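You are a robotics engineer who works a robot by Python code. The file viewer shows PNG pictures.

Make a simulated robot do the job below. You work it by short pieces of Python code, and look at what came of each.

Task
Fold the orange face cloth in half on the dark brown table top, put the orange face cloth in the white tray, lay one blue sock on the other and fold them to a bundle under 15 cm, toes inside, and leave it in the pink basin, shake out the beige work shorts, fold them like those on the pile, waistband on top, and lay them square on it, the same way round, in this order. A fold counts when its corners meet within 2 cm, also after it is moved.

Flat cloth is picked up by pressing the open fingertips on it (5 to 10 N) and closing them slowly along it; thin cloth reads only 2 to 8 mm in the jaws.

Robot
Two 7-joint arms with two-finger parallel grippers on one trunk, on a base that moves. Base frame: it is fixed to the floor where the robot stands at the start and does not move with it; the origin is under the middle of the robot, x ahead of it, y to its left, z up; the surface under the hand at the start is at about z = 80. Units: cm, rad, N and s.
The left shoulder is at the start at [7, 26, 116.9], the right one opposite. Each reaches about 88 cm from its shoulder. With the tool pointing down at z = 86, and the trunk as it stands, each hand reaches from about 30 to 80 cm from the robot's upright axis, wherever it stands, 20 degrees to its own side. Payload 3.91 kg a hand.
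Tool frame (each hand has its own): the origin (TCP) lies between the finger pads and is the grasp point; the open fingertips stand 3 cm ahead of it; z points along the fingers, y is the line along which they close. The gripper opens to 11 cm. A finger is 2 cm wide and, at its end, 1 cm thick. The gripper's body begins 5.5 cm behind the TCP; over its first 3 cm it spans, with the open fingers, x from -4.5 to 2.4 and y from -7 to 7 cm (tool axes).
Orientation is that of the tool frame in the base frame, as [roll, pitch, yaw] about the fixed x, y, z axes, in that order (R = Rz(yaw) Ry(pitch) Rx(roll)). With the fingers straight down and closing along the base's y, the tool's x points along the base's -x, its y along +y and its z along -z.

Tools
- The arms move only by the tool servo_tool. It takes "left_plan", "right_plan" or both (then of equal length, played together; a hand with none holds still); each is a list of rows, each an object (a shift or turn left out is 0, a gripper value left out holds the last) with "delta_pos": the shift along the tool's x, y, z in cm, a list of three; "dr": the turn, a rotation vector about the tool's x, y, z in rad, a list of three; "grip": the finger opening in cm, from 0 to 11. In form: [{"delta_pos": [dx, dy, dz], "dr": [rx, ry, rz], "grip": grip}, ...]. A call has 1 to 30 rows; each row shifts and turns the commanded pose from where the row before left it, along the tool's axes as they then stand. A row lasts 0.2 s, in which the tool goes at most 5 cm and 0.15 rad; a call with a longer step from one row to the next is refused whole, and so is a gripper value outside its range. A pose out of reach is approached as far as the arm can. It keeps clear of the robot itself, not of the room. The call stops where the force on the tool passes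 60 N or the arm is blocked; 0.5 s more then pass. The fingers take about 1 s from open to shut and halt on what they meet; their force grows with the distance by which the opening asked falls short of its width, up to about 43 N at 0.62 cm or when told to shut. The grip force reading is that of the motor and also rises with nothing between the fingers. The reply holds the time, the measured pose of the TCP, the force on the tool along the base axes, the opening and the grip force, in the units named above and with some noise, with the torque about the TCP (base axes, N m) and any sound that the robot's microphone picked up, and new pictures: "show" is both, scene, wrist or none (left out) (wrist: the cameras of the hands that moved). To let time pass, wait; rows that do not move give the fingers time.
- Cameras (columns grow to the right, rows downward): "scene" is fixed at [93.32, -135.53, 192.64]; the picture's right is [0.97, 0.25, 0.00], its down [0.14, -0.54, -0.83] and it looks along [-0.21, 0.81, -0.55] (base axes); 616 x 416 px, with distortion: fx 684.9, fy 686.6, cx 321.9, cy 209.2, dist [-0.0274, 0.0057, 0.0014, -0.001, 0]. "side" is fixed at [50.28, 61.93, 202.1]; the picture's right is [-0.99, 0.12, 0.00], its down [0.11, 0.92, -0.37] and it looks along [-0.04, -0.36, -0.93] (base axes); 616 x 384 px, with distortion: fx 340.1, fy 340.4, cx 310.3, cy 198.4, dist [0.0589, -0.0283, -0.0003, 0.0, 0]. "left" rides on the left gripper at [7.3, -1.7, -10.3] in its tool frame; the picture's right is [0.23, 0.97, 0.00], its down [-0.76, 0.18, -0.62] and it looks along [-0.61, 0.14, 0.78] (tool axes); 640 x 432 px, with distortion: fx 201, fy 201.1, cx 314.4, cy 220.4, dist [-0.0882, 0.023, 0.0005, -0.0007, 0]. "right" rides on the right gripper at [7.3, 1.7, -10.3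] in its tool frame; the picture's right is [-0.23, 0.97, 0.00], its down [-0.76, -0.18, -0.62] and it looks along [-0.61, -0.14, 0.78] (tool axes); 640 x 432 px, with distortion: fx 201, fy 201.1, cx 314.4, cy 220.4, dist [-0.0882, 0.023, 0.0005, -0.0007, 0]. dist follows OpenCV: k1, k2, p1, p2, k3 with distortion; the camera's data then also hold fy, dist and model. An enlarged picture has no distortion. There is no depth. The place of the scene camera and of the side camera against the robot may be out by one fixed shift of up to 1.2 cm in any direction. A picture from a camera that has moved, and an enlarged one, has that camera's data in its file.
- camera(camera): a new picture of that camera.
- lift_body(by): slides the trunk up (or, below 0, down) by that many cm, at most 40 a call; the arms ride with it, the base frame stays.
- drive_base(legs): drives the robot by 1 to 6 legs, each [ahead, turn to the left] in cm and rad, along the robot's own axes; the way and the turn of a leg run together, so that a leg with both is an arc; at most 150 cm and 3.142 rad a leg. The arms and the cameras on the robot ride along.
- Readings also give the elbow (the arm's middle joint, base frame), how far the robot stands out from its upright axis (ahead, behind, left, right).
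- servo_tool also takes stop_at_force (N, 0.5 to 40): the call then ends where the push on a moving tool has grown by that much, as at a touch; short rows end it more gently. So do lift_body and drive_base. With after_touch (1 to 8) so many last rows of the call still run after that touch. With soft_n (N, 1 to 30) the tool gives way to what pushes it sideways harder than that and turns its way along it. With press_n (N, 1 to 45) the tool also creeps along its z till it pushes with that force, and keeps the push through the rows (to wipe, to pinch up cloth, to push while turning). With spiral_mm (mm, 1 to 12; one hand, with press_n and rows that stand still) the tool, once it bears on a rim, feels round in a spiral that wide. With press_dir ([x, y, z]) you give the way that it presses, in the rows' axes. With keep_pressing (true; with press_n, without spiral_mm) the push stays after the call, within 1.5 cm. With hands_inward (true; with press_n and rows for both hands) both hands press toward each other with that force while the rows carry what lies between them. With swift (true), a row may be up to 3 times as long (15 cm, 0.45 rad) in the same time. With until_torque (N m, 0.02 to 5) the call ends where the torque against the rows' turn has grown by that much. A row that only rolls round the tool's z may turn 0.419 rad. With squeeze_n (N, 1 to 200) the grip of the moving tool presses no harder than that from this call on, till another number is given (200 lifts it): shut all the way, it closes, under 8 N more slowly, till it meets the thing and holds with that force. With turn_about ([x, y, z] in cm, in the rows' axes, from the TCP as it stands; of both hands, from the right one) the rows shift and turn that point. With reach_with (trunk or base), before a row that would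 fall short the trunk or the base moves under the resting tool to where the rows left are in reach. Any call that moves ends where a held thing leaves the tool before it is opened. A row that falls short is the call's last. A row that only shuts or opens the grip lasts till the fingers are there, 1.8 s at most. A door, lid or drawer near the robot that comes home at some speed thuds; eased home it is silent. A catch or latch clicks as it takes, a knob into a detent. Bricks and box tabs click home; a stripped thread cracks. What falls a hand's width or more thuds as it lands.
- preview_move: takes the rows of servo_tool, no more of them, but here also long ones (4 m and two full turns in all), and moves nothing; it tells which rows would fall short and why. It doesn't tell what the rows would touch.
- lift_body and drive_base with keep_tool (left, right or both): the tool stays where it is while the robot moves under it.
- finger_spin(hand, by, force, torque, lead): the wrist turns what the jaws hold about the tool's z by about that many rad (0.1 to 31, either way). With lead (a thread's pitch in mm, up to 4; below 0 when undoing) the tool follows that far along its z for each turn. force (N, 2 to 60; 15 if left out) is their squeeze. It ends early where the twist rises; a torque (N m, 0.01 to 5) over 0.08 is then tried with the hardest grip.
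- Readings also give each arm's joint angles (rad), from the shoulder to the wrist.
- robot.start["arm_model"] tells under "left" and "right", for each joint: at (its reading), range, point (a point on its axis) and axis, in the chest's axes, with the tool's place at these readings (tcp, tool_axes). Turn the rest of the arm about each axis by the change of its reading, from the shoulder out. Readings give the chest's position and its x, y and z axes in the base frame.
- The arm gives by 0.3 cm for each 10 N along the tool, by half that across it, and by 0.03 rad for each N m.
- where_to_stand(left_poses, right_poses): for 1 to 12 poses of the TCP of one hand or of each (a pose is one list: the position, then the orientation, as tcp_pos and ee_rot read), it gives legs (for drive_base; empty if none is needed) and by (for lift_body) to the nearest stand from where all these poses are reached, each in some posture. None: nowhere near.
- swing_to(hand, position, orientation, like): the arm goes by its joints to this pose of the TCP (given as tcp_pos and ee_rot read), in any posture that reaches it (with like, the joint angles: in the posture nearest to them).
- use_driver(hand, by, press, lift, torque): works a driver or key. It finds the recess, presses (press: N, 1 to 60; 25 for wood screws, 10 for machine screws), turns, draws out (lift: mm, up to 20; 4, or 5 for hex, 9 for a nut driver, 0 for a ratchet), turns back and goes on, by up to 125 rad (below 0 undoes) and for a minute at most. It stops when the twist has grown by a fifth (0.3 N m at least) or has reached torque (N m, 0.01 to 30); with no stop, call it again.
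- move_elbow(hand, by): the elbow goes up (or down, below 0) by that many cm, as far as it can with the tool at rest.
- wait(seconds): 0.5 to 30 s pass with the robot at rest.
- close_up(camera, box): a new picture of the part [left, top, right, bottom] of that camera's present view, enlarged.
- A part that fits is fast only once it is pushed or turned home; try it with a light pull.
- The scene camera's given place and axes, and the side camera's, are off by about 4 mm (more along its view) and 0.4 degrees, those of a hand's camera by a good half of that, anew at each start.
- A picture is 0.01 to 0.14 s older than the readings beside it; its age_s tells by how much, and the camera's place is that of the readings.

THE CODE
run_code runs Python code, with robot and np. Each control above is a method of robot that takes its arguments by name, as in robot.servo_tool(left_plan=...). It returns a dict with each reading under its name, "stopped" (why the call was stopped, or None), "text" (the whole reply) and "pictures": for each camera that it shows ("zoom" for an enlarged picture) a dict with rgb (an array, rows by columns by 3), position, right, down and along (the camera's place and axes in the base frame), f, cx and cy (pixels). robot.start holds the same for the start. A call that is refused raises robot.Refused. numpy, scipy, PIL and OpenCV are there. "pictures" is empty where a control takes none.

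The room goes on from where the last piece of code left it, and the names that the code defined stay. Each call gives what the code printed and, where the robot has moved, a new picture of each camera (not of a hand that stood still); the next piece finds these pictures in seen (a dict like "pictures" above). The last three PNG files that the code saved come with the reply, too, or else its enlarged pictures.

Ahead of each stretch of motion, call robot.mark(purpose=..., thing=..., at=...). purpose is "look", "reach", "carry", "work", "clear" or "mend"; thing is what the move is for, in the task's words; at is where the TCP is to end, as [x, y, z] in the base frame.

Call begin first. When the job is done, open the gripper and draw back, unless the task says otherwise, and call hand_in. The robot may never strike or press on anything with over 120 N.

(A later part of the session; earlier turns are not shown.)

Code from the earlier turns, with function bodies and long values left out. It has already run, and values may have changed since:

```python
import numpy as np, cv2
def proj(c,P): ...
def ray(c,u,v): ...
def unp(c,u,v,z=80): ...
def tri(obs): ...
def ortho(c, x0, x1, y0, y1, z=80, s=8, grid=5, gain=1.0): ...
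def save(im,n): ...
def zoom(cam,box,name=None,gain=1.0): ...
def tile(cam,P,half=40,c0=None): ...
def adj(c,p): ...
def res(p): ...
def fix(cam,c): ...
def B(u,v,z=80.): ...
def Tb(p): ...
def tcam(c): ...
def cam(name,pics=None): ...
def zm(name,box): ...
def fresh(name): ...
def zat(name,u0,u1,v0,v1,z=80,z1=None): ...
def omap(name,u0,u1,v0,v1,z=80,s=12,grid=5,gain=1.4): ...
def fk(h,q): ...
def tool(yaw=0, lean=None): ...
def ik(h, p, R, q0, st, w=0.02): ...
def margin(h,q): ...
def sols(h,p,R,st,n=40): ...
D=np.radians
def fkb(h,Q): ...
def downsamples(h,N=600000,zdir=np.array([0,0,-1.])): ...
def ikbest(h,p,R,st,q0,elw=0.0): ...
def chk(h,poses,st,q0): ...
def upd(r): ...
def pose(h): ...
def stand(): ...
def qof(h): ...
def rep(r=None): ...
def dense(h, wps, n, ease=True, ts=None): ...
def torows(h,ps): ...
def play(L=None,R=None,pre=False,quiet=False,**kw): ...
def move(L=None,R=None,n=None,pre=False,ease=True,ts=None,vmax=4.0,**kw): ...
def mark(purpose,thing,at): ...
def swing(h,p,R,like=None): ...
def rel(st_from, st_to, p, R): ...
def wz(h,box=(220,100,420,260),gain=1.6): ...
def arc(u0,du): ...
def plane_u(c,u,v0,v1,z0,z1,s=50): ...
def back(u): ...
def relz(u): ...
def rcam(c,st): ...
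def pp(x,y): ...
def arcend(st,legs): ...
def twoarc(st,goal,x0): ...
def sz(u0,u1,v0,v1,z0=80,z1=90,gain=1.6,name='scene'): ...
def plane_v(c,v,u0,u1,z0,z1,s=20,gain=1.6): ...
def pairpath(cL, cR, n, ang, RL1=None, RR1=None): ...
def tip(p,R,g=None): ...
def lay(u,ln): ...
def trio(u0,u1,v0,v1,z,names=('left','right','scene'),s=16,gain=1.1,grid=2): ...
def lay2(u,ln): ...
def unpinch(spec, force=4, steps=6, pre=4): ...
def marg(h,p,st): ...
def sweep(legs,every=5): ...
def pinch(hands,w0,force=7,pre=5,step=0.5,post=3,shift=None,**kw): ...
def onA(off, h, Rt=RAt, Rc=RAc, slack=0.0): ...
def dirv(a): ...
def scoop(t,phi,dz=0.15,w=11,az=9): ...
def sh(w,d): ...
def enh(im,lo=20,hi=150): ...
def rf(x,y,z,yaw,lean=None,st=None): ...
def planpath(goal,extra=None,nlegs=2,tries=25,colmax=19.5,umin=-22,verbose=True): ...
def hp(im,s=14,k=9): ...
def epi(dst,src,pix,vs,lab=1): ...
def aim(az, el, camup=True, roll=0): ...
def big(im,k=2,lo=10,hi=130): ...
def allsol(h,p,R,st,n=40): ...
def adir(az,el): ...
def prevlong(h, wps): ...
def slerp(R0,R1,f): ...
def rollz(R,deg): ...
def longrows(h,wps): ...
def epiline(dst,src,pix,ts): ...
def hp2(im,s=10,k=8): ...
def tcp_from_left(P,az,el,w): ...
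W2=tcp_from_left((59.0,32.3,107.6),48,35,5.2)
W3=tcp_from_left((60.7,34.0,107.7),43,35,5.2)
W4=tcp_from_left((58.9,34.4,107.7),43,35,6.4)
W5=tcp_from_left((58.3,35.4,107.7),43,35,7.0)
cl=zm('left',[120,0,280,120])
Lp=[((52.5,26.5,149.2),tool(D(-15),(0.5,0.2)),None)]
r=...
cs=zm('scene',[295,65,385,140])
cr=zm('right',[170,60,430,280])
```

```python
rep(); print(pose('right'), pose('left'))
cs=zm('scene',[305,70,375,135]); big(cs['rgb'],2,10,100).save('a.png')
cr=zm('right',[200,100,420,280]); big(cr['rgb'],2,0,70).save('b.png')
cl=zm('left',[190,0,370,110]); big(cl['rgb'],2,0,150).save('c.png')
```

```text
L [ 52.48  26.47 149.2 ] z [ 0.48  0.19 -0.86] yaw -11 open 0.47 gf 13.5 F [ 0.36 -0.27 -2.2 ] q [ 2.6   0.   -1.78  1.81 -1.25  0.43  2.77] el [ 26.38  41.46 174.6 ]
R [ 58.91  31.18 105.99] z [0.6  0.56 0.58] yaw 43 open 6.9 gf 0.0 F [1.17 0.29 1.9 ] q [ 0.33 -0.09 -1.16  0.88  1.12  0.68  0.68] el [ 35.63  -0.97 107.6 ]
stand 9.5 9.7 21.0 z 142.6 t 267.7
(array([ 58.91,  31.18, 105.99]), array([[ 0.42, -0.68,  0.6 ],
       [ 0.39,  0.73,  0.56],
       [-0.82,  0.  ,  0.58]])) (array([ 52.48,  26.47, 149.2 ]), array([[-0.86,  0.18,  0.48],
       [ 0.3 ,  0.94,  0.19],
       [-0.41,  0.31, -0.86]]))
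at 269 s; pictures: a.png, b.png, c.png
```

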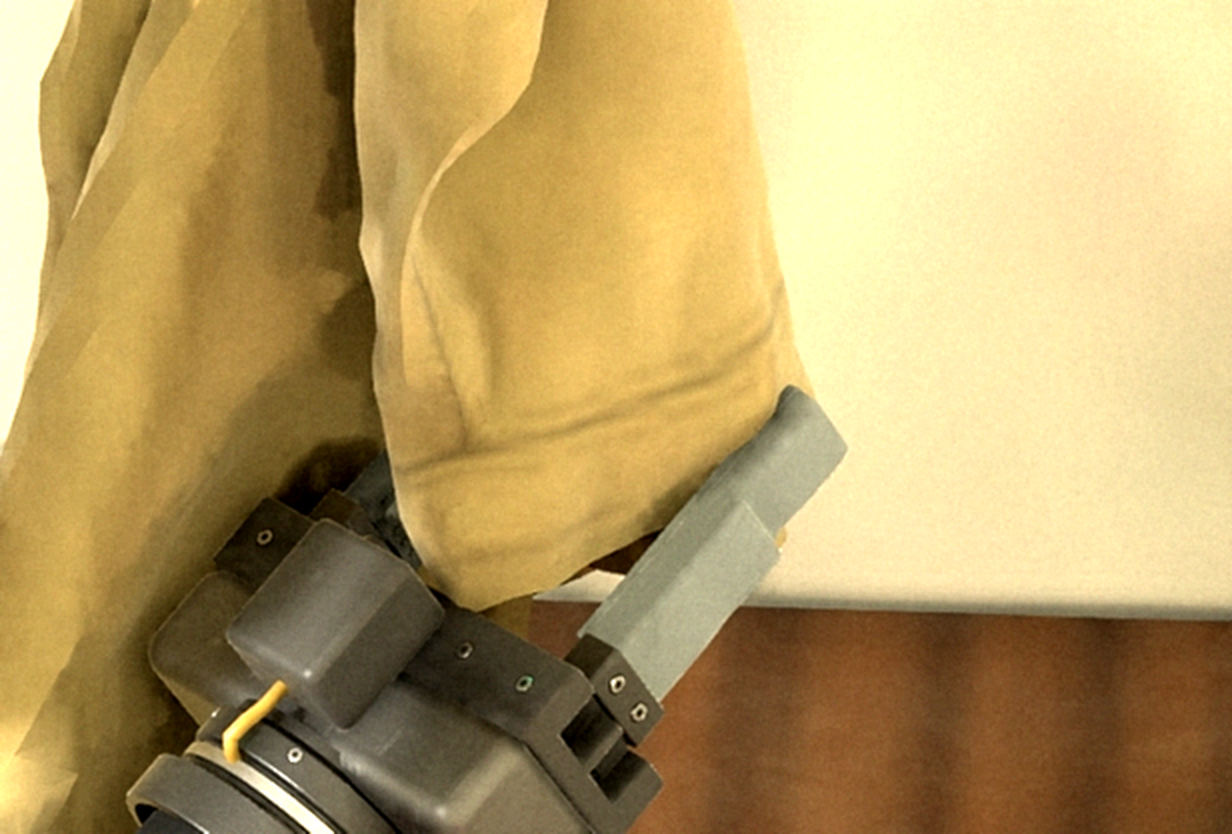

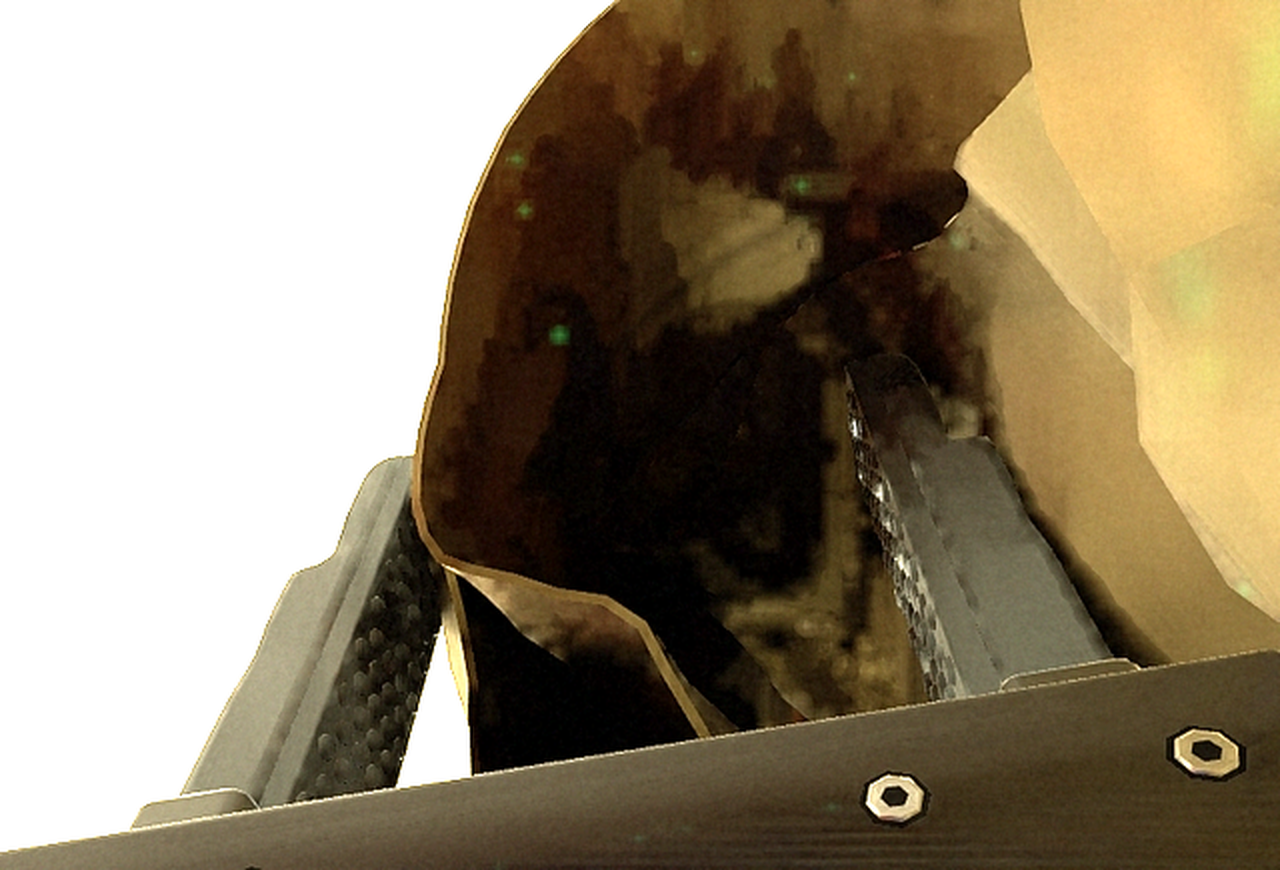

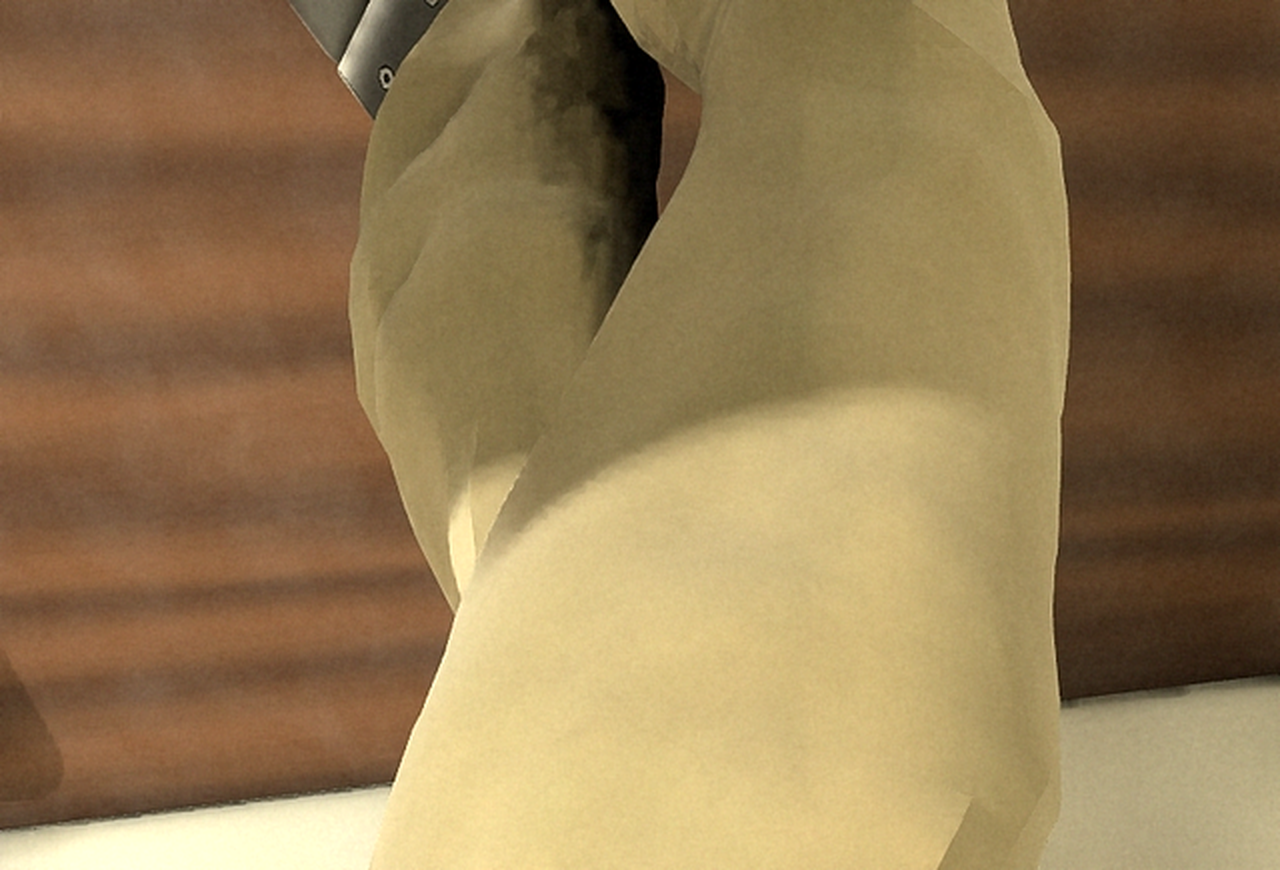

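```python
W6=tcp_from_left((55.7,32.2,107.9),43,35,5.4)
print(W6[0])
r=move(R=[W6],n=8,pre=True); print(r['text'][:200])
if 'every row' in r['text']:
    mark('reach','beige work shorts (waistband corner)',W6[0])
    r=move(R=[W6],n=8)
cs=zm('scene',[300,75,370,140]); big(cs['rgb'],2,10,110).save('a.png')
cr=zm('right',[200,100,420,280]); big(cr['rgb'],2,0,90).save('b.png')
```

```text
[ 55.74  28.55 106.18]
every row is in reach
{'right_plan': (np.float64(0.69), np.float64(0.001), 8)}
every row is in reach
right joints allow a turn about the tool's z of: [3.142, -3.665]
L [ 52.53  26.45 149.21] z [ 0.47  0.19 -0.86] yaw -11 open 0.47 gf 14.0 F [ 0.06 -0.21 -2.  ] q [ 2.6   0.   -1.78  1.81 -1.25  0.43  2.77] el [ 26.38  41.46 174.6 ]
R [ 55.76  28.59 106.12] z [0.59 0.56 0.58] yaw 43 open 5.4 gf 0.0 F [1.57 0.22 1.6 ] q [ 0.29  0.01 -1.29  1.06  1.2   0.59  0.62] el [ 35.47  -5.11 106.6 ]
stand 9.5 9.7 21.0 z 142.6 t 271.2
at 272 s; pictures: scene, right, side, a.png, b.png
```

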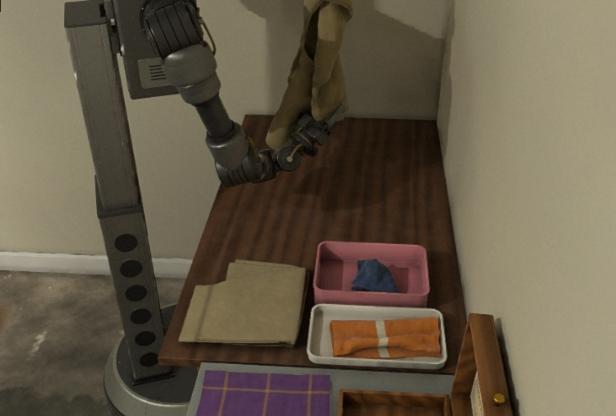

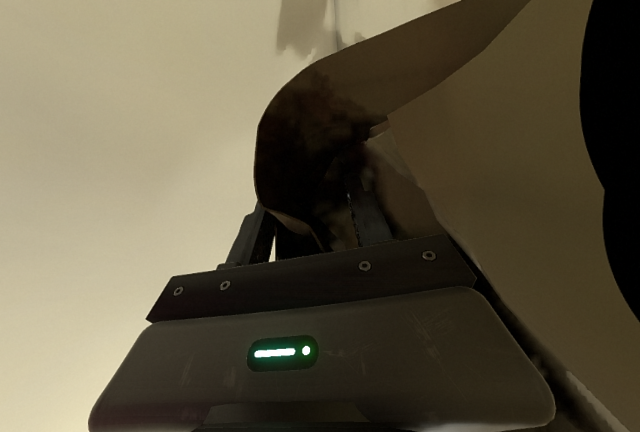

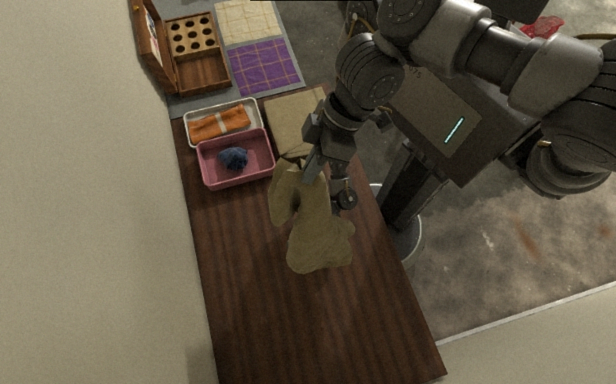

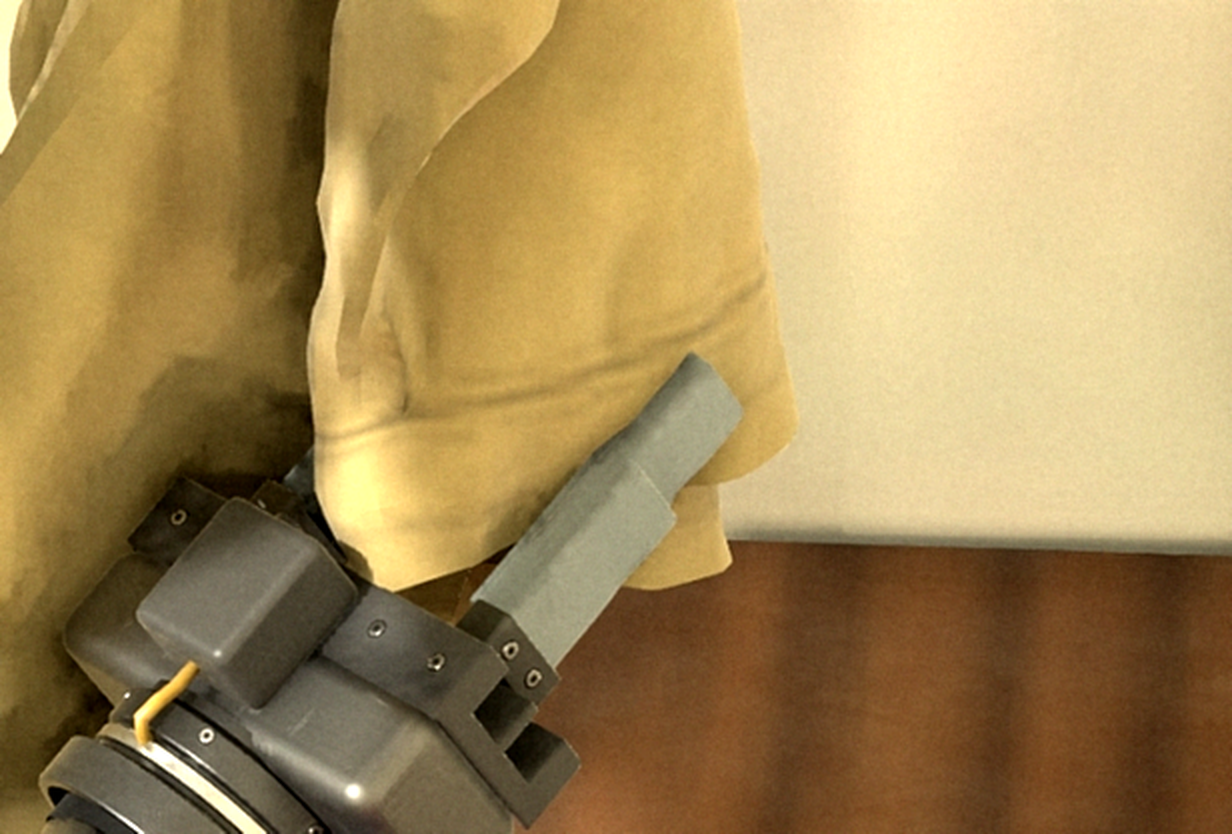

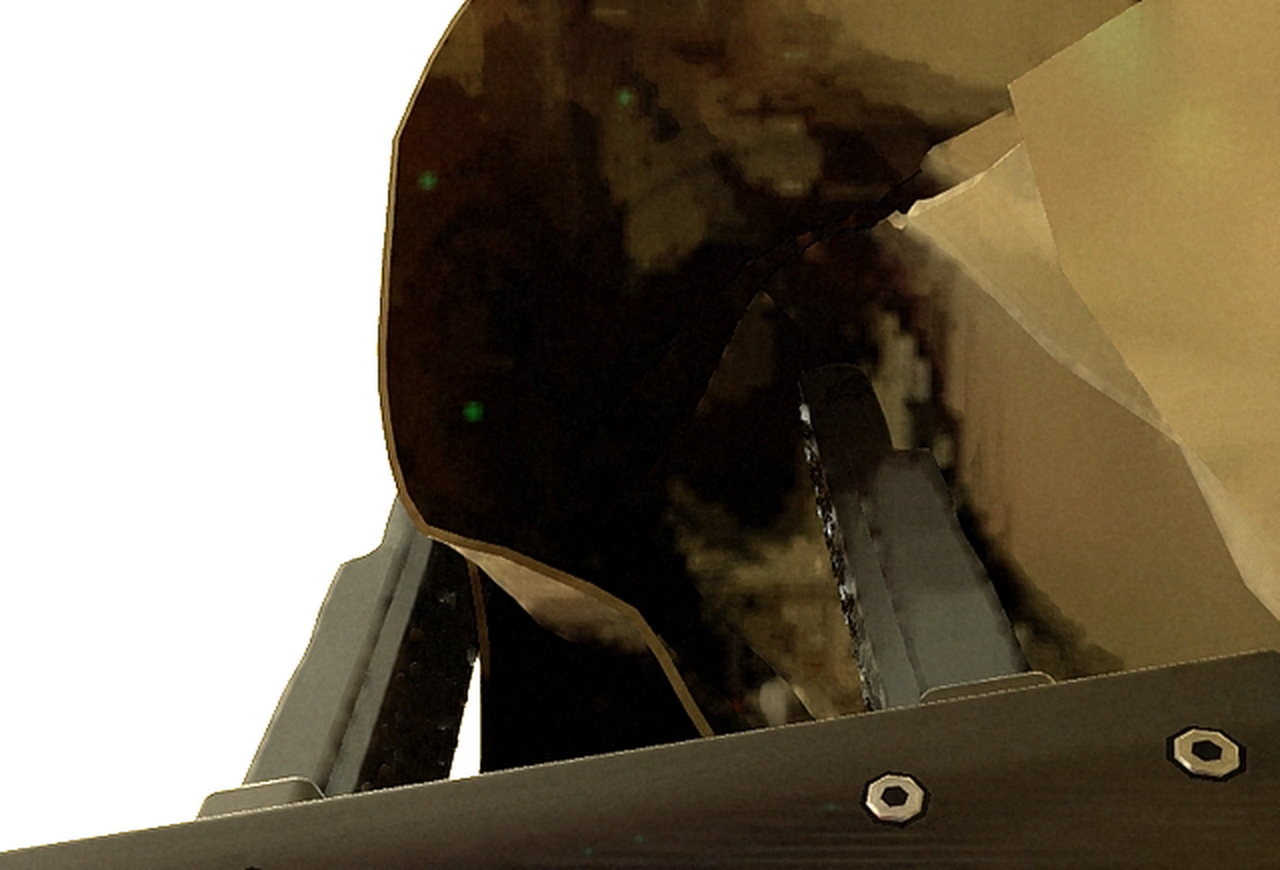

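```python
pL,RL=pose('left')
Lp=[(pL+5*np.array([np.cos(D(45)),np.sin(D(45)),0]),None,None)]
r=move(L=Lp,n=8,pre=True); print(r['text'][:200])
if 'every row' in r['text']:
    mark('carry','beige work shorts (waist corner between the pads)',Lp[0][0])
    r=move(L=Lp,n=8)
cs=zm('scene',[300,75,370,140]); big(cs['rgb'],2,10,110).save('a.png')
cr=zm('right',[200,100,420,280]); big(cr['rgb'],2,0,90).save('b.png')
```

```text
every row is in reach
{'left_plan': (np.float64(0.83), np.float64(0.0), 8)}
every row is in reach
left joints allow a turn about the tool's z of: [5.934, -0.349]
L [ 56.02  30.06 149.21] z [ 0.47  0.19 -0.86] yaw -11 open 0.47 gf 13.2 F [ 0.01 -0.51 -2.2 ] q [ 2.56  0.03 -1.87  1.72 -1.23  0.4   2.63] el [ 27.3   43.11 173.7 ]
R [ 55.76  28.6  106.12] z [0.59 0.56 0.58] yaw 43 open 5.4 gf 0.1 F [1.65 0.1  1.6 ] q [ 0.29  0.02 -1.29  1.06  1.2   0.59  0.62] el [ 35.45  -5.21 106.5 ]
stand 9.5 9.7 21.0 z 142.5 t 273.8
at 275 s; pictures: scene, left, side, a.png, b.png
```

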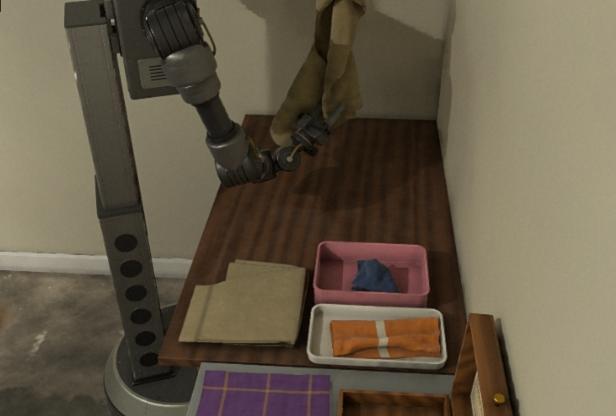

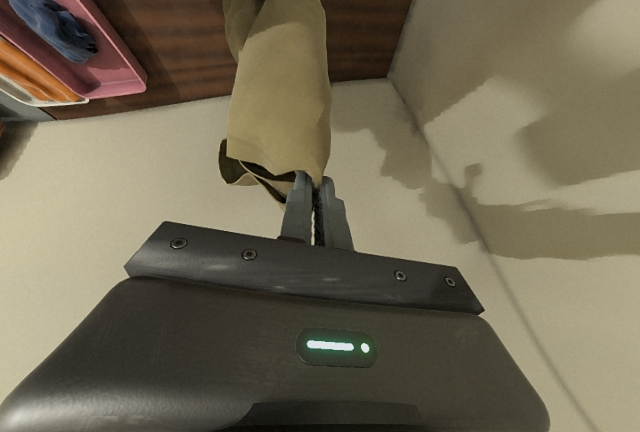

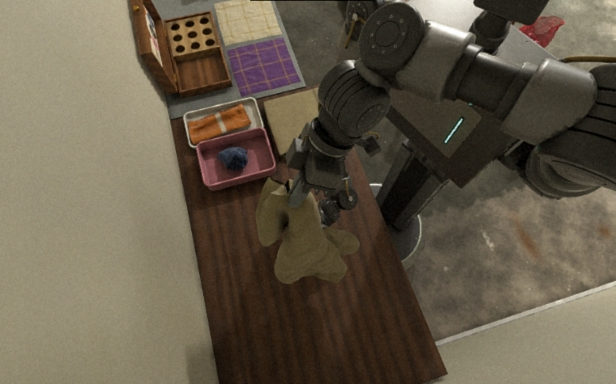

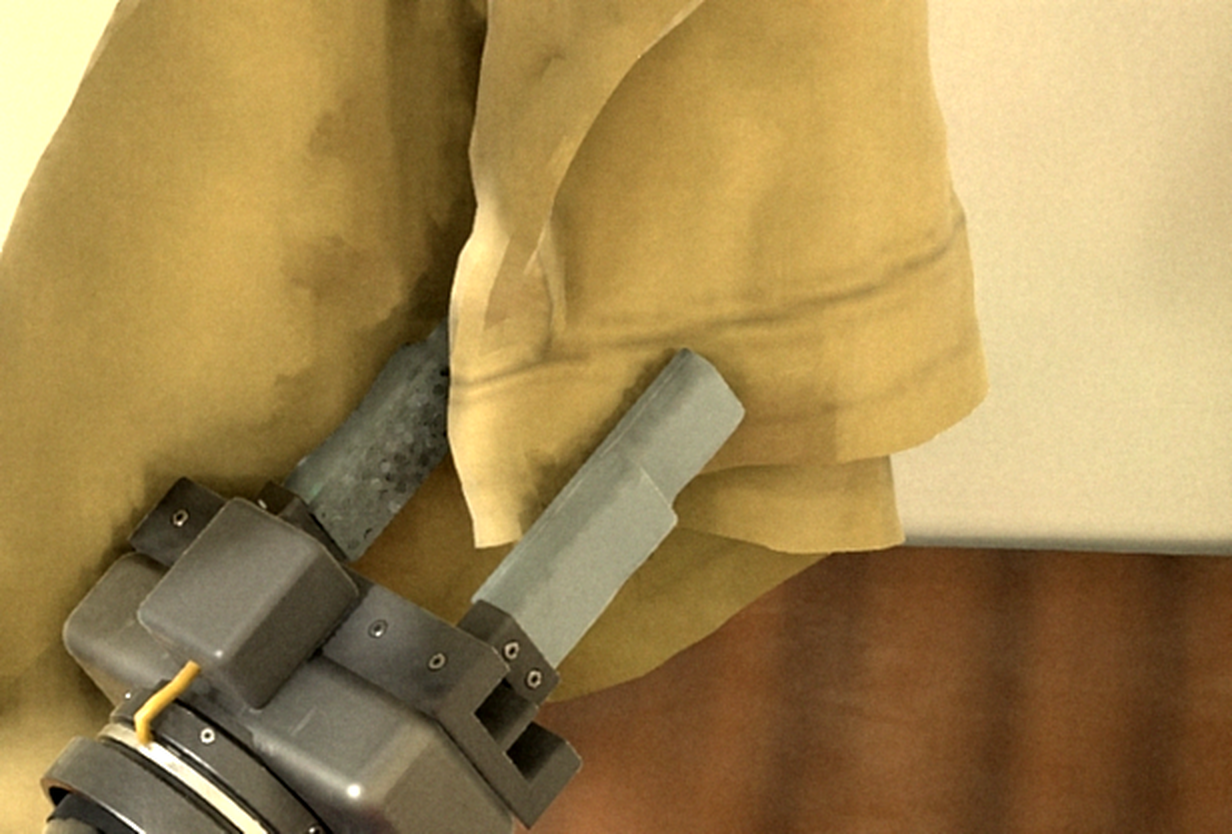

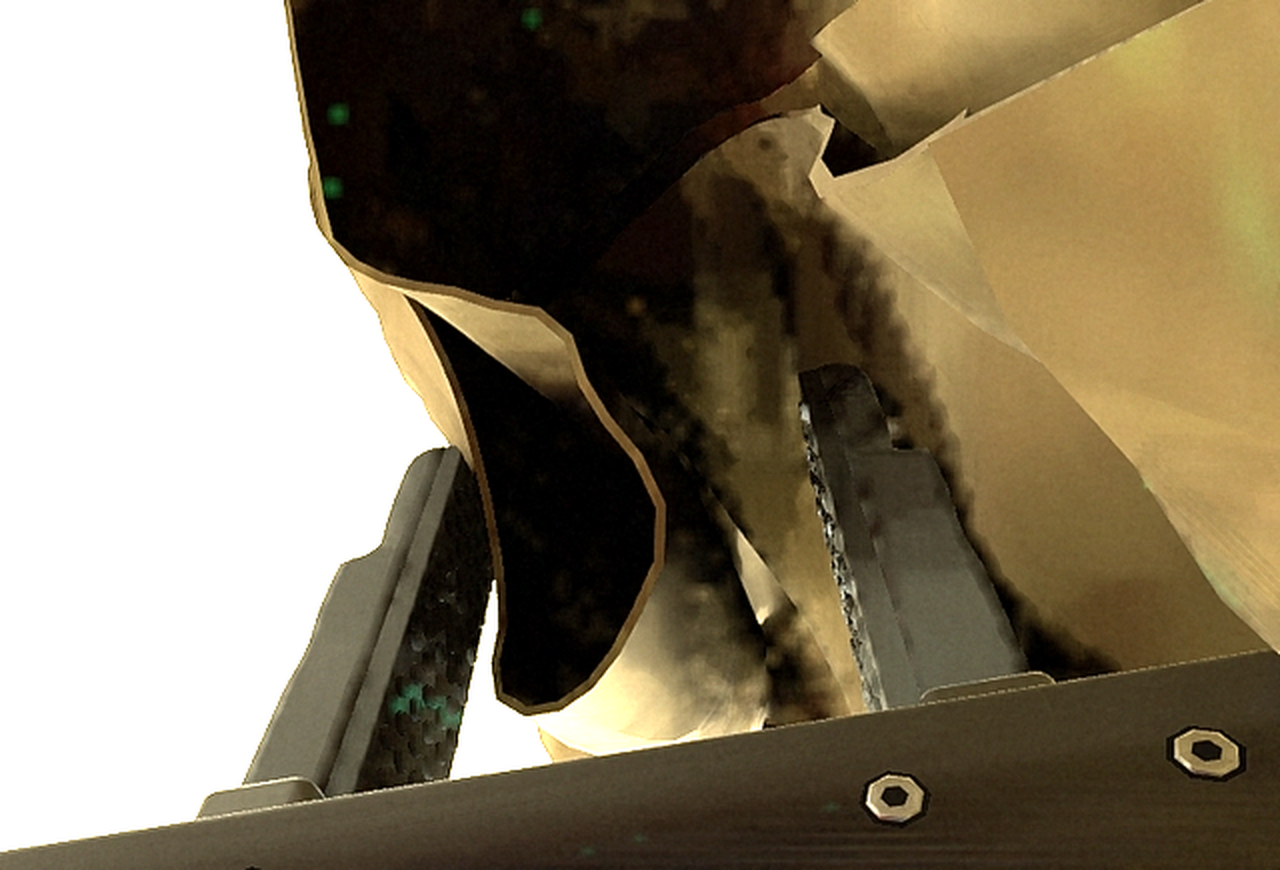

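```python
print(tri([(cs,476/2,547/2),(cr,560/2,706/2)]))
pR,RR=pose('right')
left=np.array([-np.sin(D(43)),np.cos(D(43)),0])
tgt=pR-1.0*left-0.6*adir(43,0)
ps=[(pR+(tgt-pR)*min(1,(i+1)/5),RR,g) for i,g in enumerate([4.4,3.4,2.4,1.4,0,0,0,0])]
r=play(R=ps)
cs=zm('scene',[300,75,370,140]); big(cs['rgb'],2,10,110).save('a.png')
cr=zm('right',[200,100,420,280]); big(cr['rgb'],2,0,90).save('b.png')
```

```text
(array([ 54.82,  26.26, 104.09]), [np.float64(0.07100902210833947), np.float64(0.07100902210834228)])
left_mean force: [0.21, -0.55, -2.33] | right_mean force: [1.28, 0.58, 1.98] | right joints allow a turn about the tool's z of: [3.142, -3.665]
L [ 56.01  30.05 149.21] z [ 0.47  0.19 -0.86] yaw -11 open 0.47 gf 13.6 F [ 0.09 -0.63 -2.2 ] q [ 2.56  0.03 -1.87  1.72 -1.23  0.4   2.63] el [ 27.3   43.11 173.7 ]
R [ 56.02  27.4  106.21] z [0.6  0.56 0.57] yaw 43 open 0.33 gf 43.0 F [1.31 0.47 1.7 ] q [ 0.29  0.05 -1.3   1.11  1.2   0.57  0.61] el [ 35.9   -6.62 106.4 ]
stand 9.5 9.7 21.0 z 142.5 t 277.2
at 279 s; pictures: scene, right, side, a.png, b.png
```

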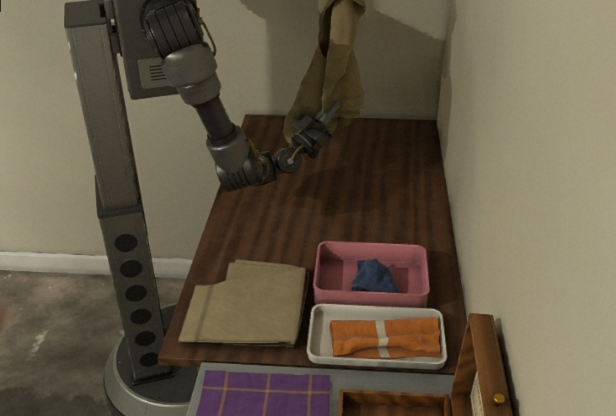

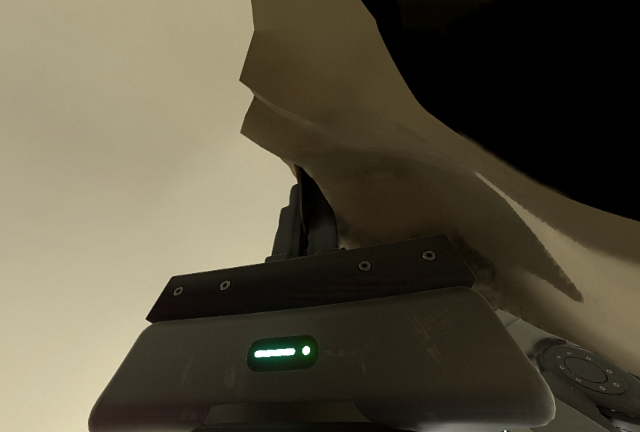

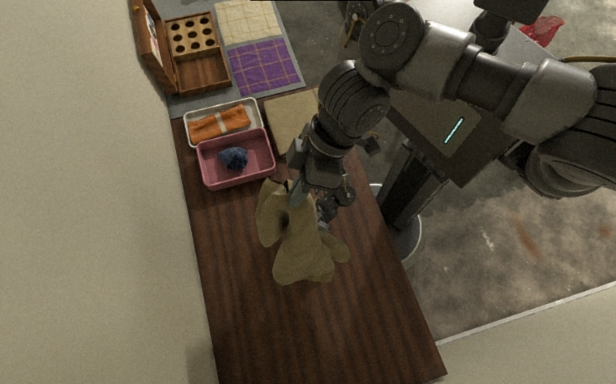

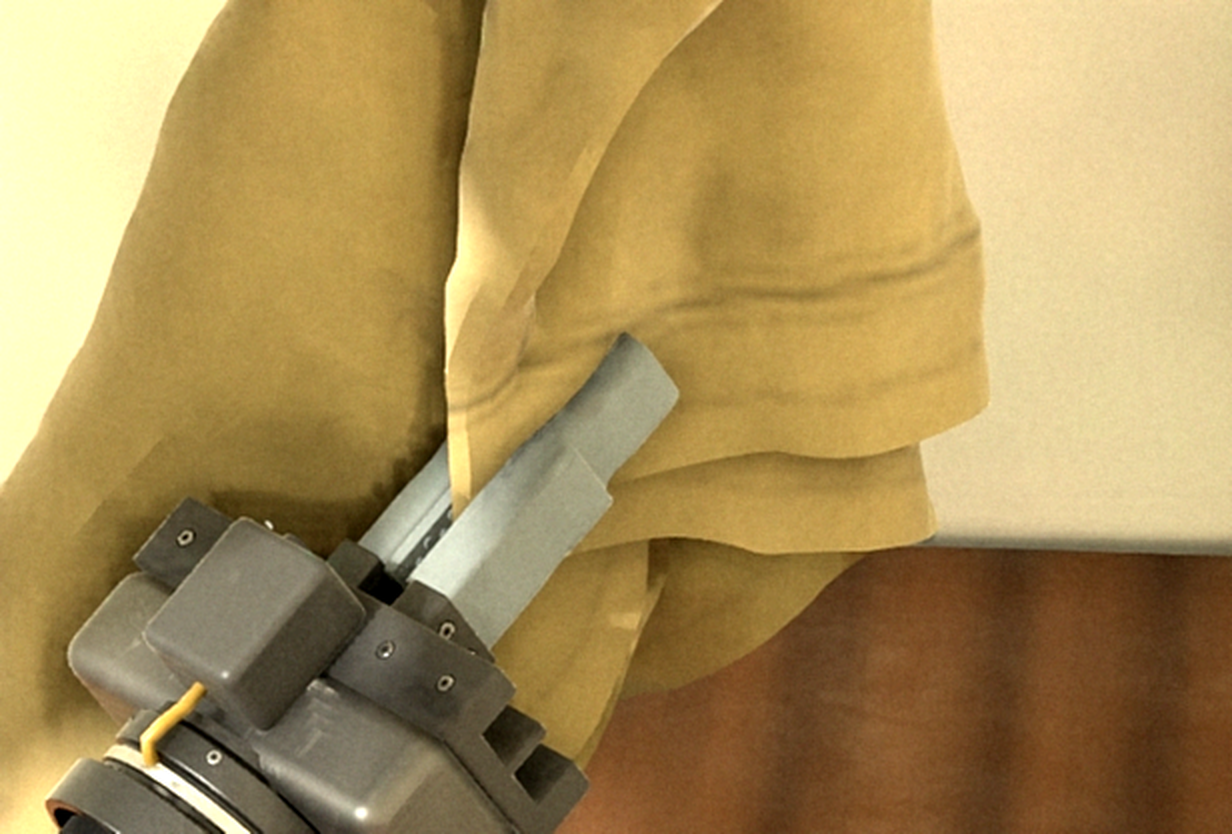

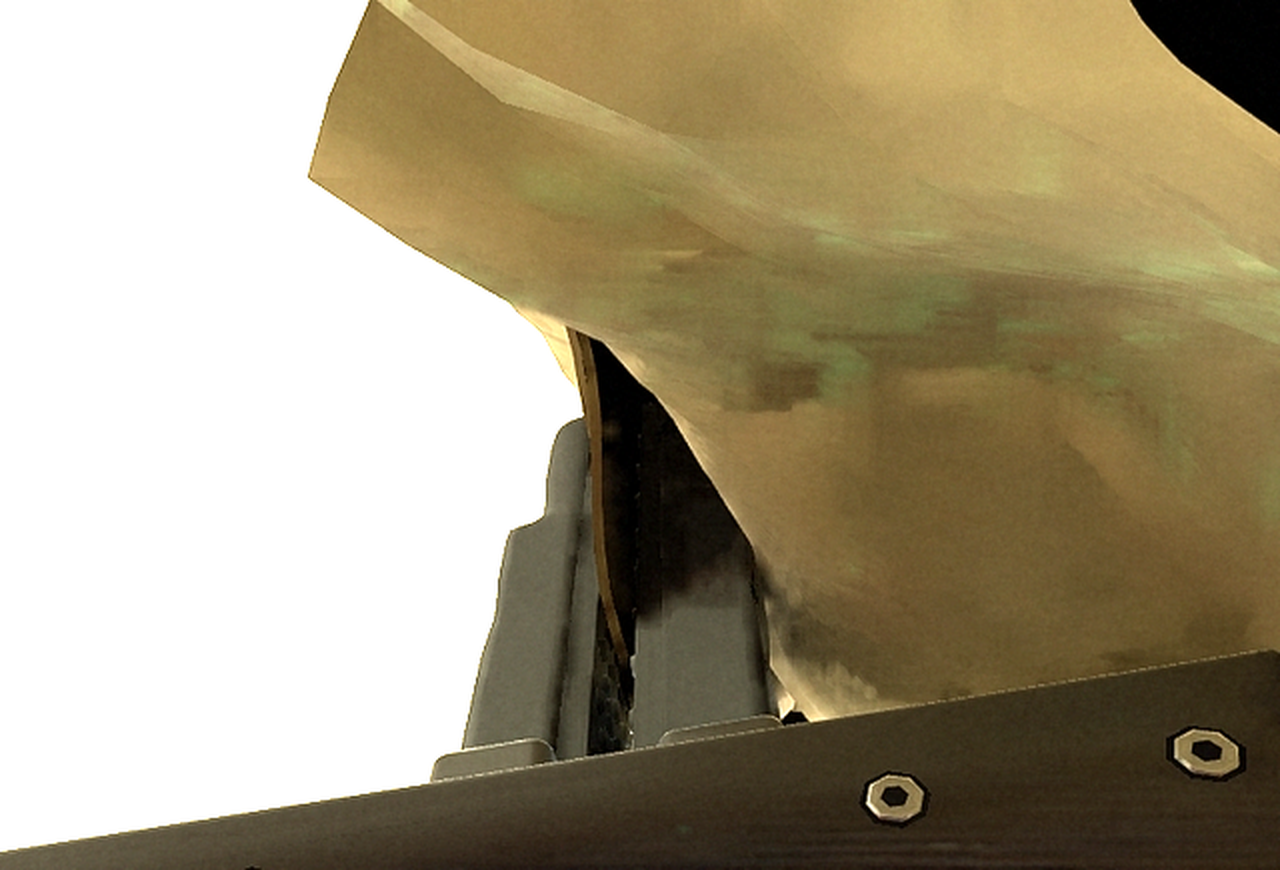

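```python
def RW(p,az,el,roll): return (np.array(p,float),rollz(aim(az,el,False),roll),None)
for endp,endel,endroll in [((63,18,144),-25,-180),((63,18,144),-35,-180),((64,16,144),-25,-165),((66,18,144),-35,-180)]:
    Rp=[RW((59.5,25.5,117),48,20,-50),RW((62.5,22,130),55,-3,-112),RW(endp,62,endel,endroll)]
    Lp=[((50,41,147),tool(D(-30),(0.5,0.2)),None),((47,47,141),tool(D(-45),(0.5,0.2)),None),((47,46,130),tool(D(-55),(0.5,0.1)),None)]
    try:
        r=move(L=Lp,R=Rp,n=30,pre=True,ease=False); 
    except Exception as e: print(e)
```

```text
every row is in reach
{'left_plan': (np.float64(1.3), np.float64(0.032), 30), 'right_plan': (np.float64(1.5), np.float64(0.109), 30)}
every row is in reach
{'left_plan': (np.float64(1.3), np.float64(0.032), 30), 'right_plan': (np.float64(1.53), np.float64(0.111), 30)}
every row is in reach
{'left_plan': (np.float64(1.3), np.float64(0.032), 30), 'right_plan': (np.float64(1.63), np.float64(0.101), 30)}
every row is in reach
{'left_plan': (np.float64(1.3), np.float64(0.032), 30), 'right_plan': (np.float64(1.53), np.float64(0.111), 30)}
at 279 s; pictures: scene, side
```

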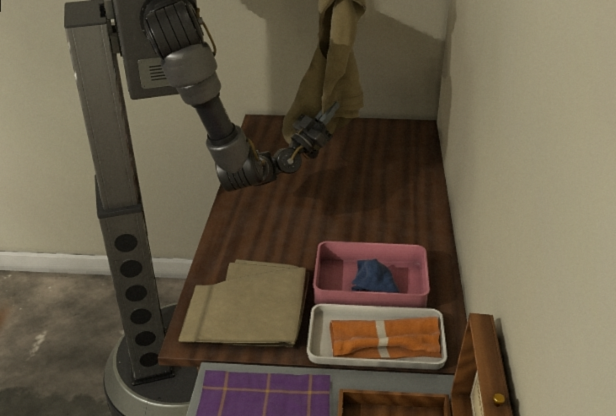

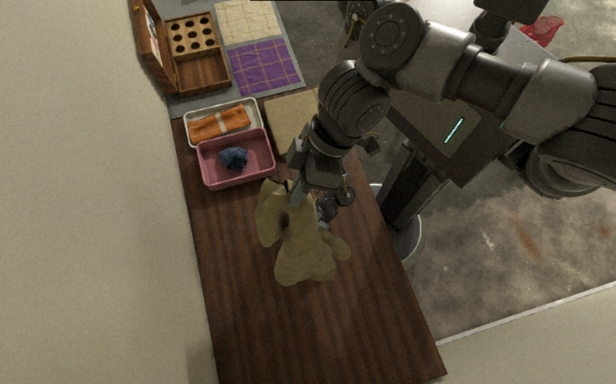

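```python
Rp=[RW((59.5,25.5,117),48,20,-50),RW((62.5,22,130),55,-3,-112),RW((63,18,145),62,-35,-180)]
Lp=[((50,40,147),tool(D(-30),(0.5,0.2)),None),((47,45,140),tool(D(-45),(0.5,0.2)),None),((48,42,126),tool(D(-55),(0.5,0.1)),None)]
r=move(L=Lp,R=Rp,n=30,pre=True)
if 'every row' in r['text']:
    mark('carry','beige work shorts (turn waistband up)',(63,18,145))
    r=move(L=Lp,R=Rp,n=30)
```

```text
every row is in reach
{'left_plan': (np.float64(1.49), np.float64(0.036), 30), 'right_plan': (np.float64(1.63), np.float64(0.119), 30)}
left joints allow a turn about the tool's z of: [5.061, -0.873] | right joints allow a turn about the tool's z of: [3.665, -2.269]
L [ 48.07  41.91 126.07] z [ 0.48  0.1  -0.87] yaw -52 open 0.45 gf 13.9 F [ 0.76 -1.36  0.8 ] q [ 2.18  0.38 -2.08  2.37 -1.09 -0.29  2.15] el [ 30.93  58.71 161.8 ]
R [ 62.96  17.88 144.89] z [ 0.39  0.72 -0.57] yaw -118 open 0.33 gf 43.0 F [-0.29  1.17 -2.2 ] q [ 2.31  0.72 -1.86  2.22 -0.76 -0.16 -0.67] el [ 55.01 -24.64 162.3 ]
stand 9.5 9.7 21.0 z 142.5 t 285.9
at 286 s; pictures: scene, right, left, side
```

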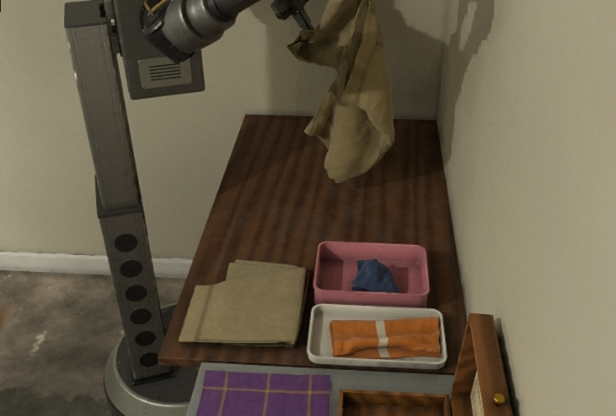

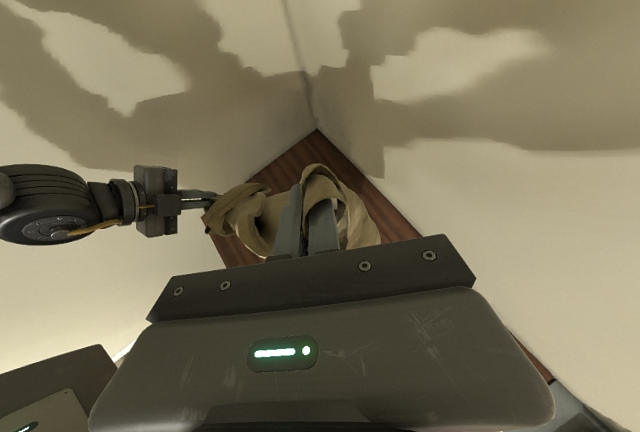

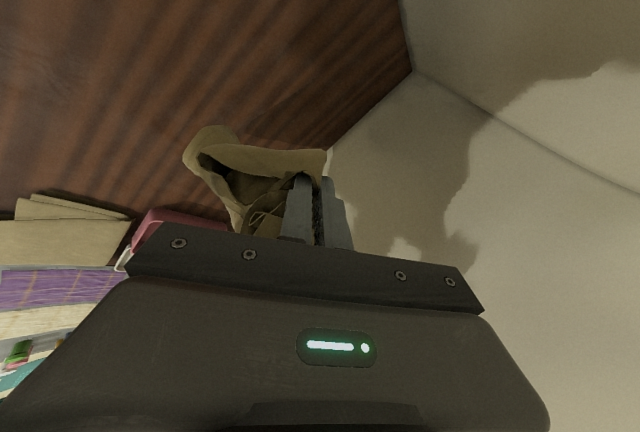

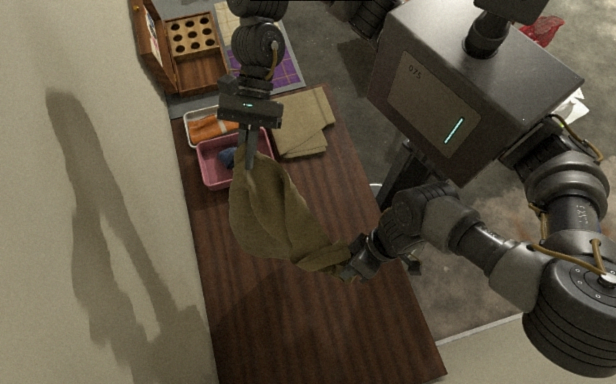

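```python
pL,RL=pose('left')
Lp=[(pL+np.array([1,-1,-1.0]),None,3.0),(pL+np.array([1,-1,-1.0]),None,6.0)]
mark('clear','beige work shorts (leg hem)',Lp[-1][0])
r=move(L=Lp,n=8)
r=upd(robot.wait(seconds=1.5))
cs=zm('scene',[270,0,450,210]); big(cs['rgb'],2,10,120).save('a.png')
c3=zm('side',[190,110,400,310]); big(c3['rgb'],2,20,150).save('b.png')
cl=fresh('left'); big(cl['rgb'],2,0,170).save('c.png')
```

```text
left_mean force: [0.07, -0.27, 0.42] | right_mean force: [0.2, 0.19, -1.79] | left joints allow a turn about the tool's z of: [5.061, -0.698]
L [ 49.06  40.97 125.02] z [ 0.48  0.1  -0.87] yaw -52 open 5.95 gf 0.0 F [ 0.04 -0.31  0.3 ] q [ 2.14  0.34 -2.08  2.33 -1.08 -0.31  2.16] el [ 32.37  57.73 160.9 ]
R [ 62.97  17.83 144.88] z [ 0.39  0.72 -0.57] yaw -118 open 0.33 gf 42.8 F [ 0.28 -0.15 -1.7 ] q [ 2.31  0.72 -1.86  2.22 -0.76 -0.16 -0.68] el [ 55.01 -24.64 162.3 ]
stand 9.5 9.7 21.0 z 142.5 t 288.7
at 292 s; pictures: scene, left, side, a.png, b.png, c.png
```

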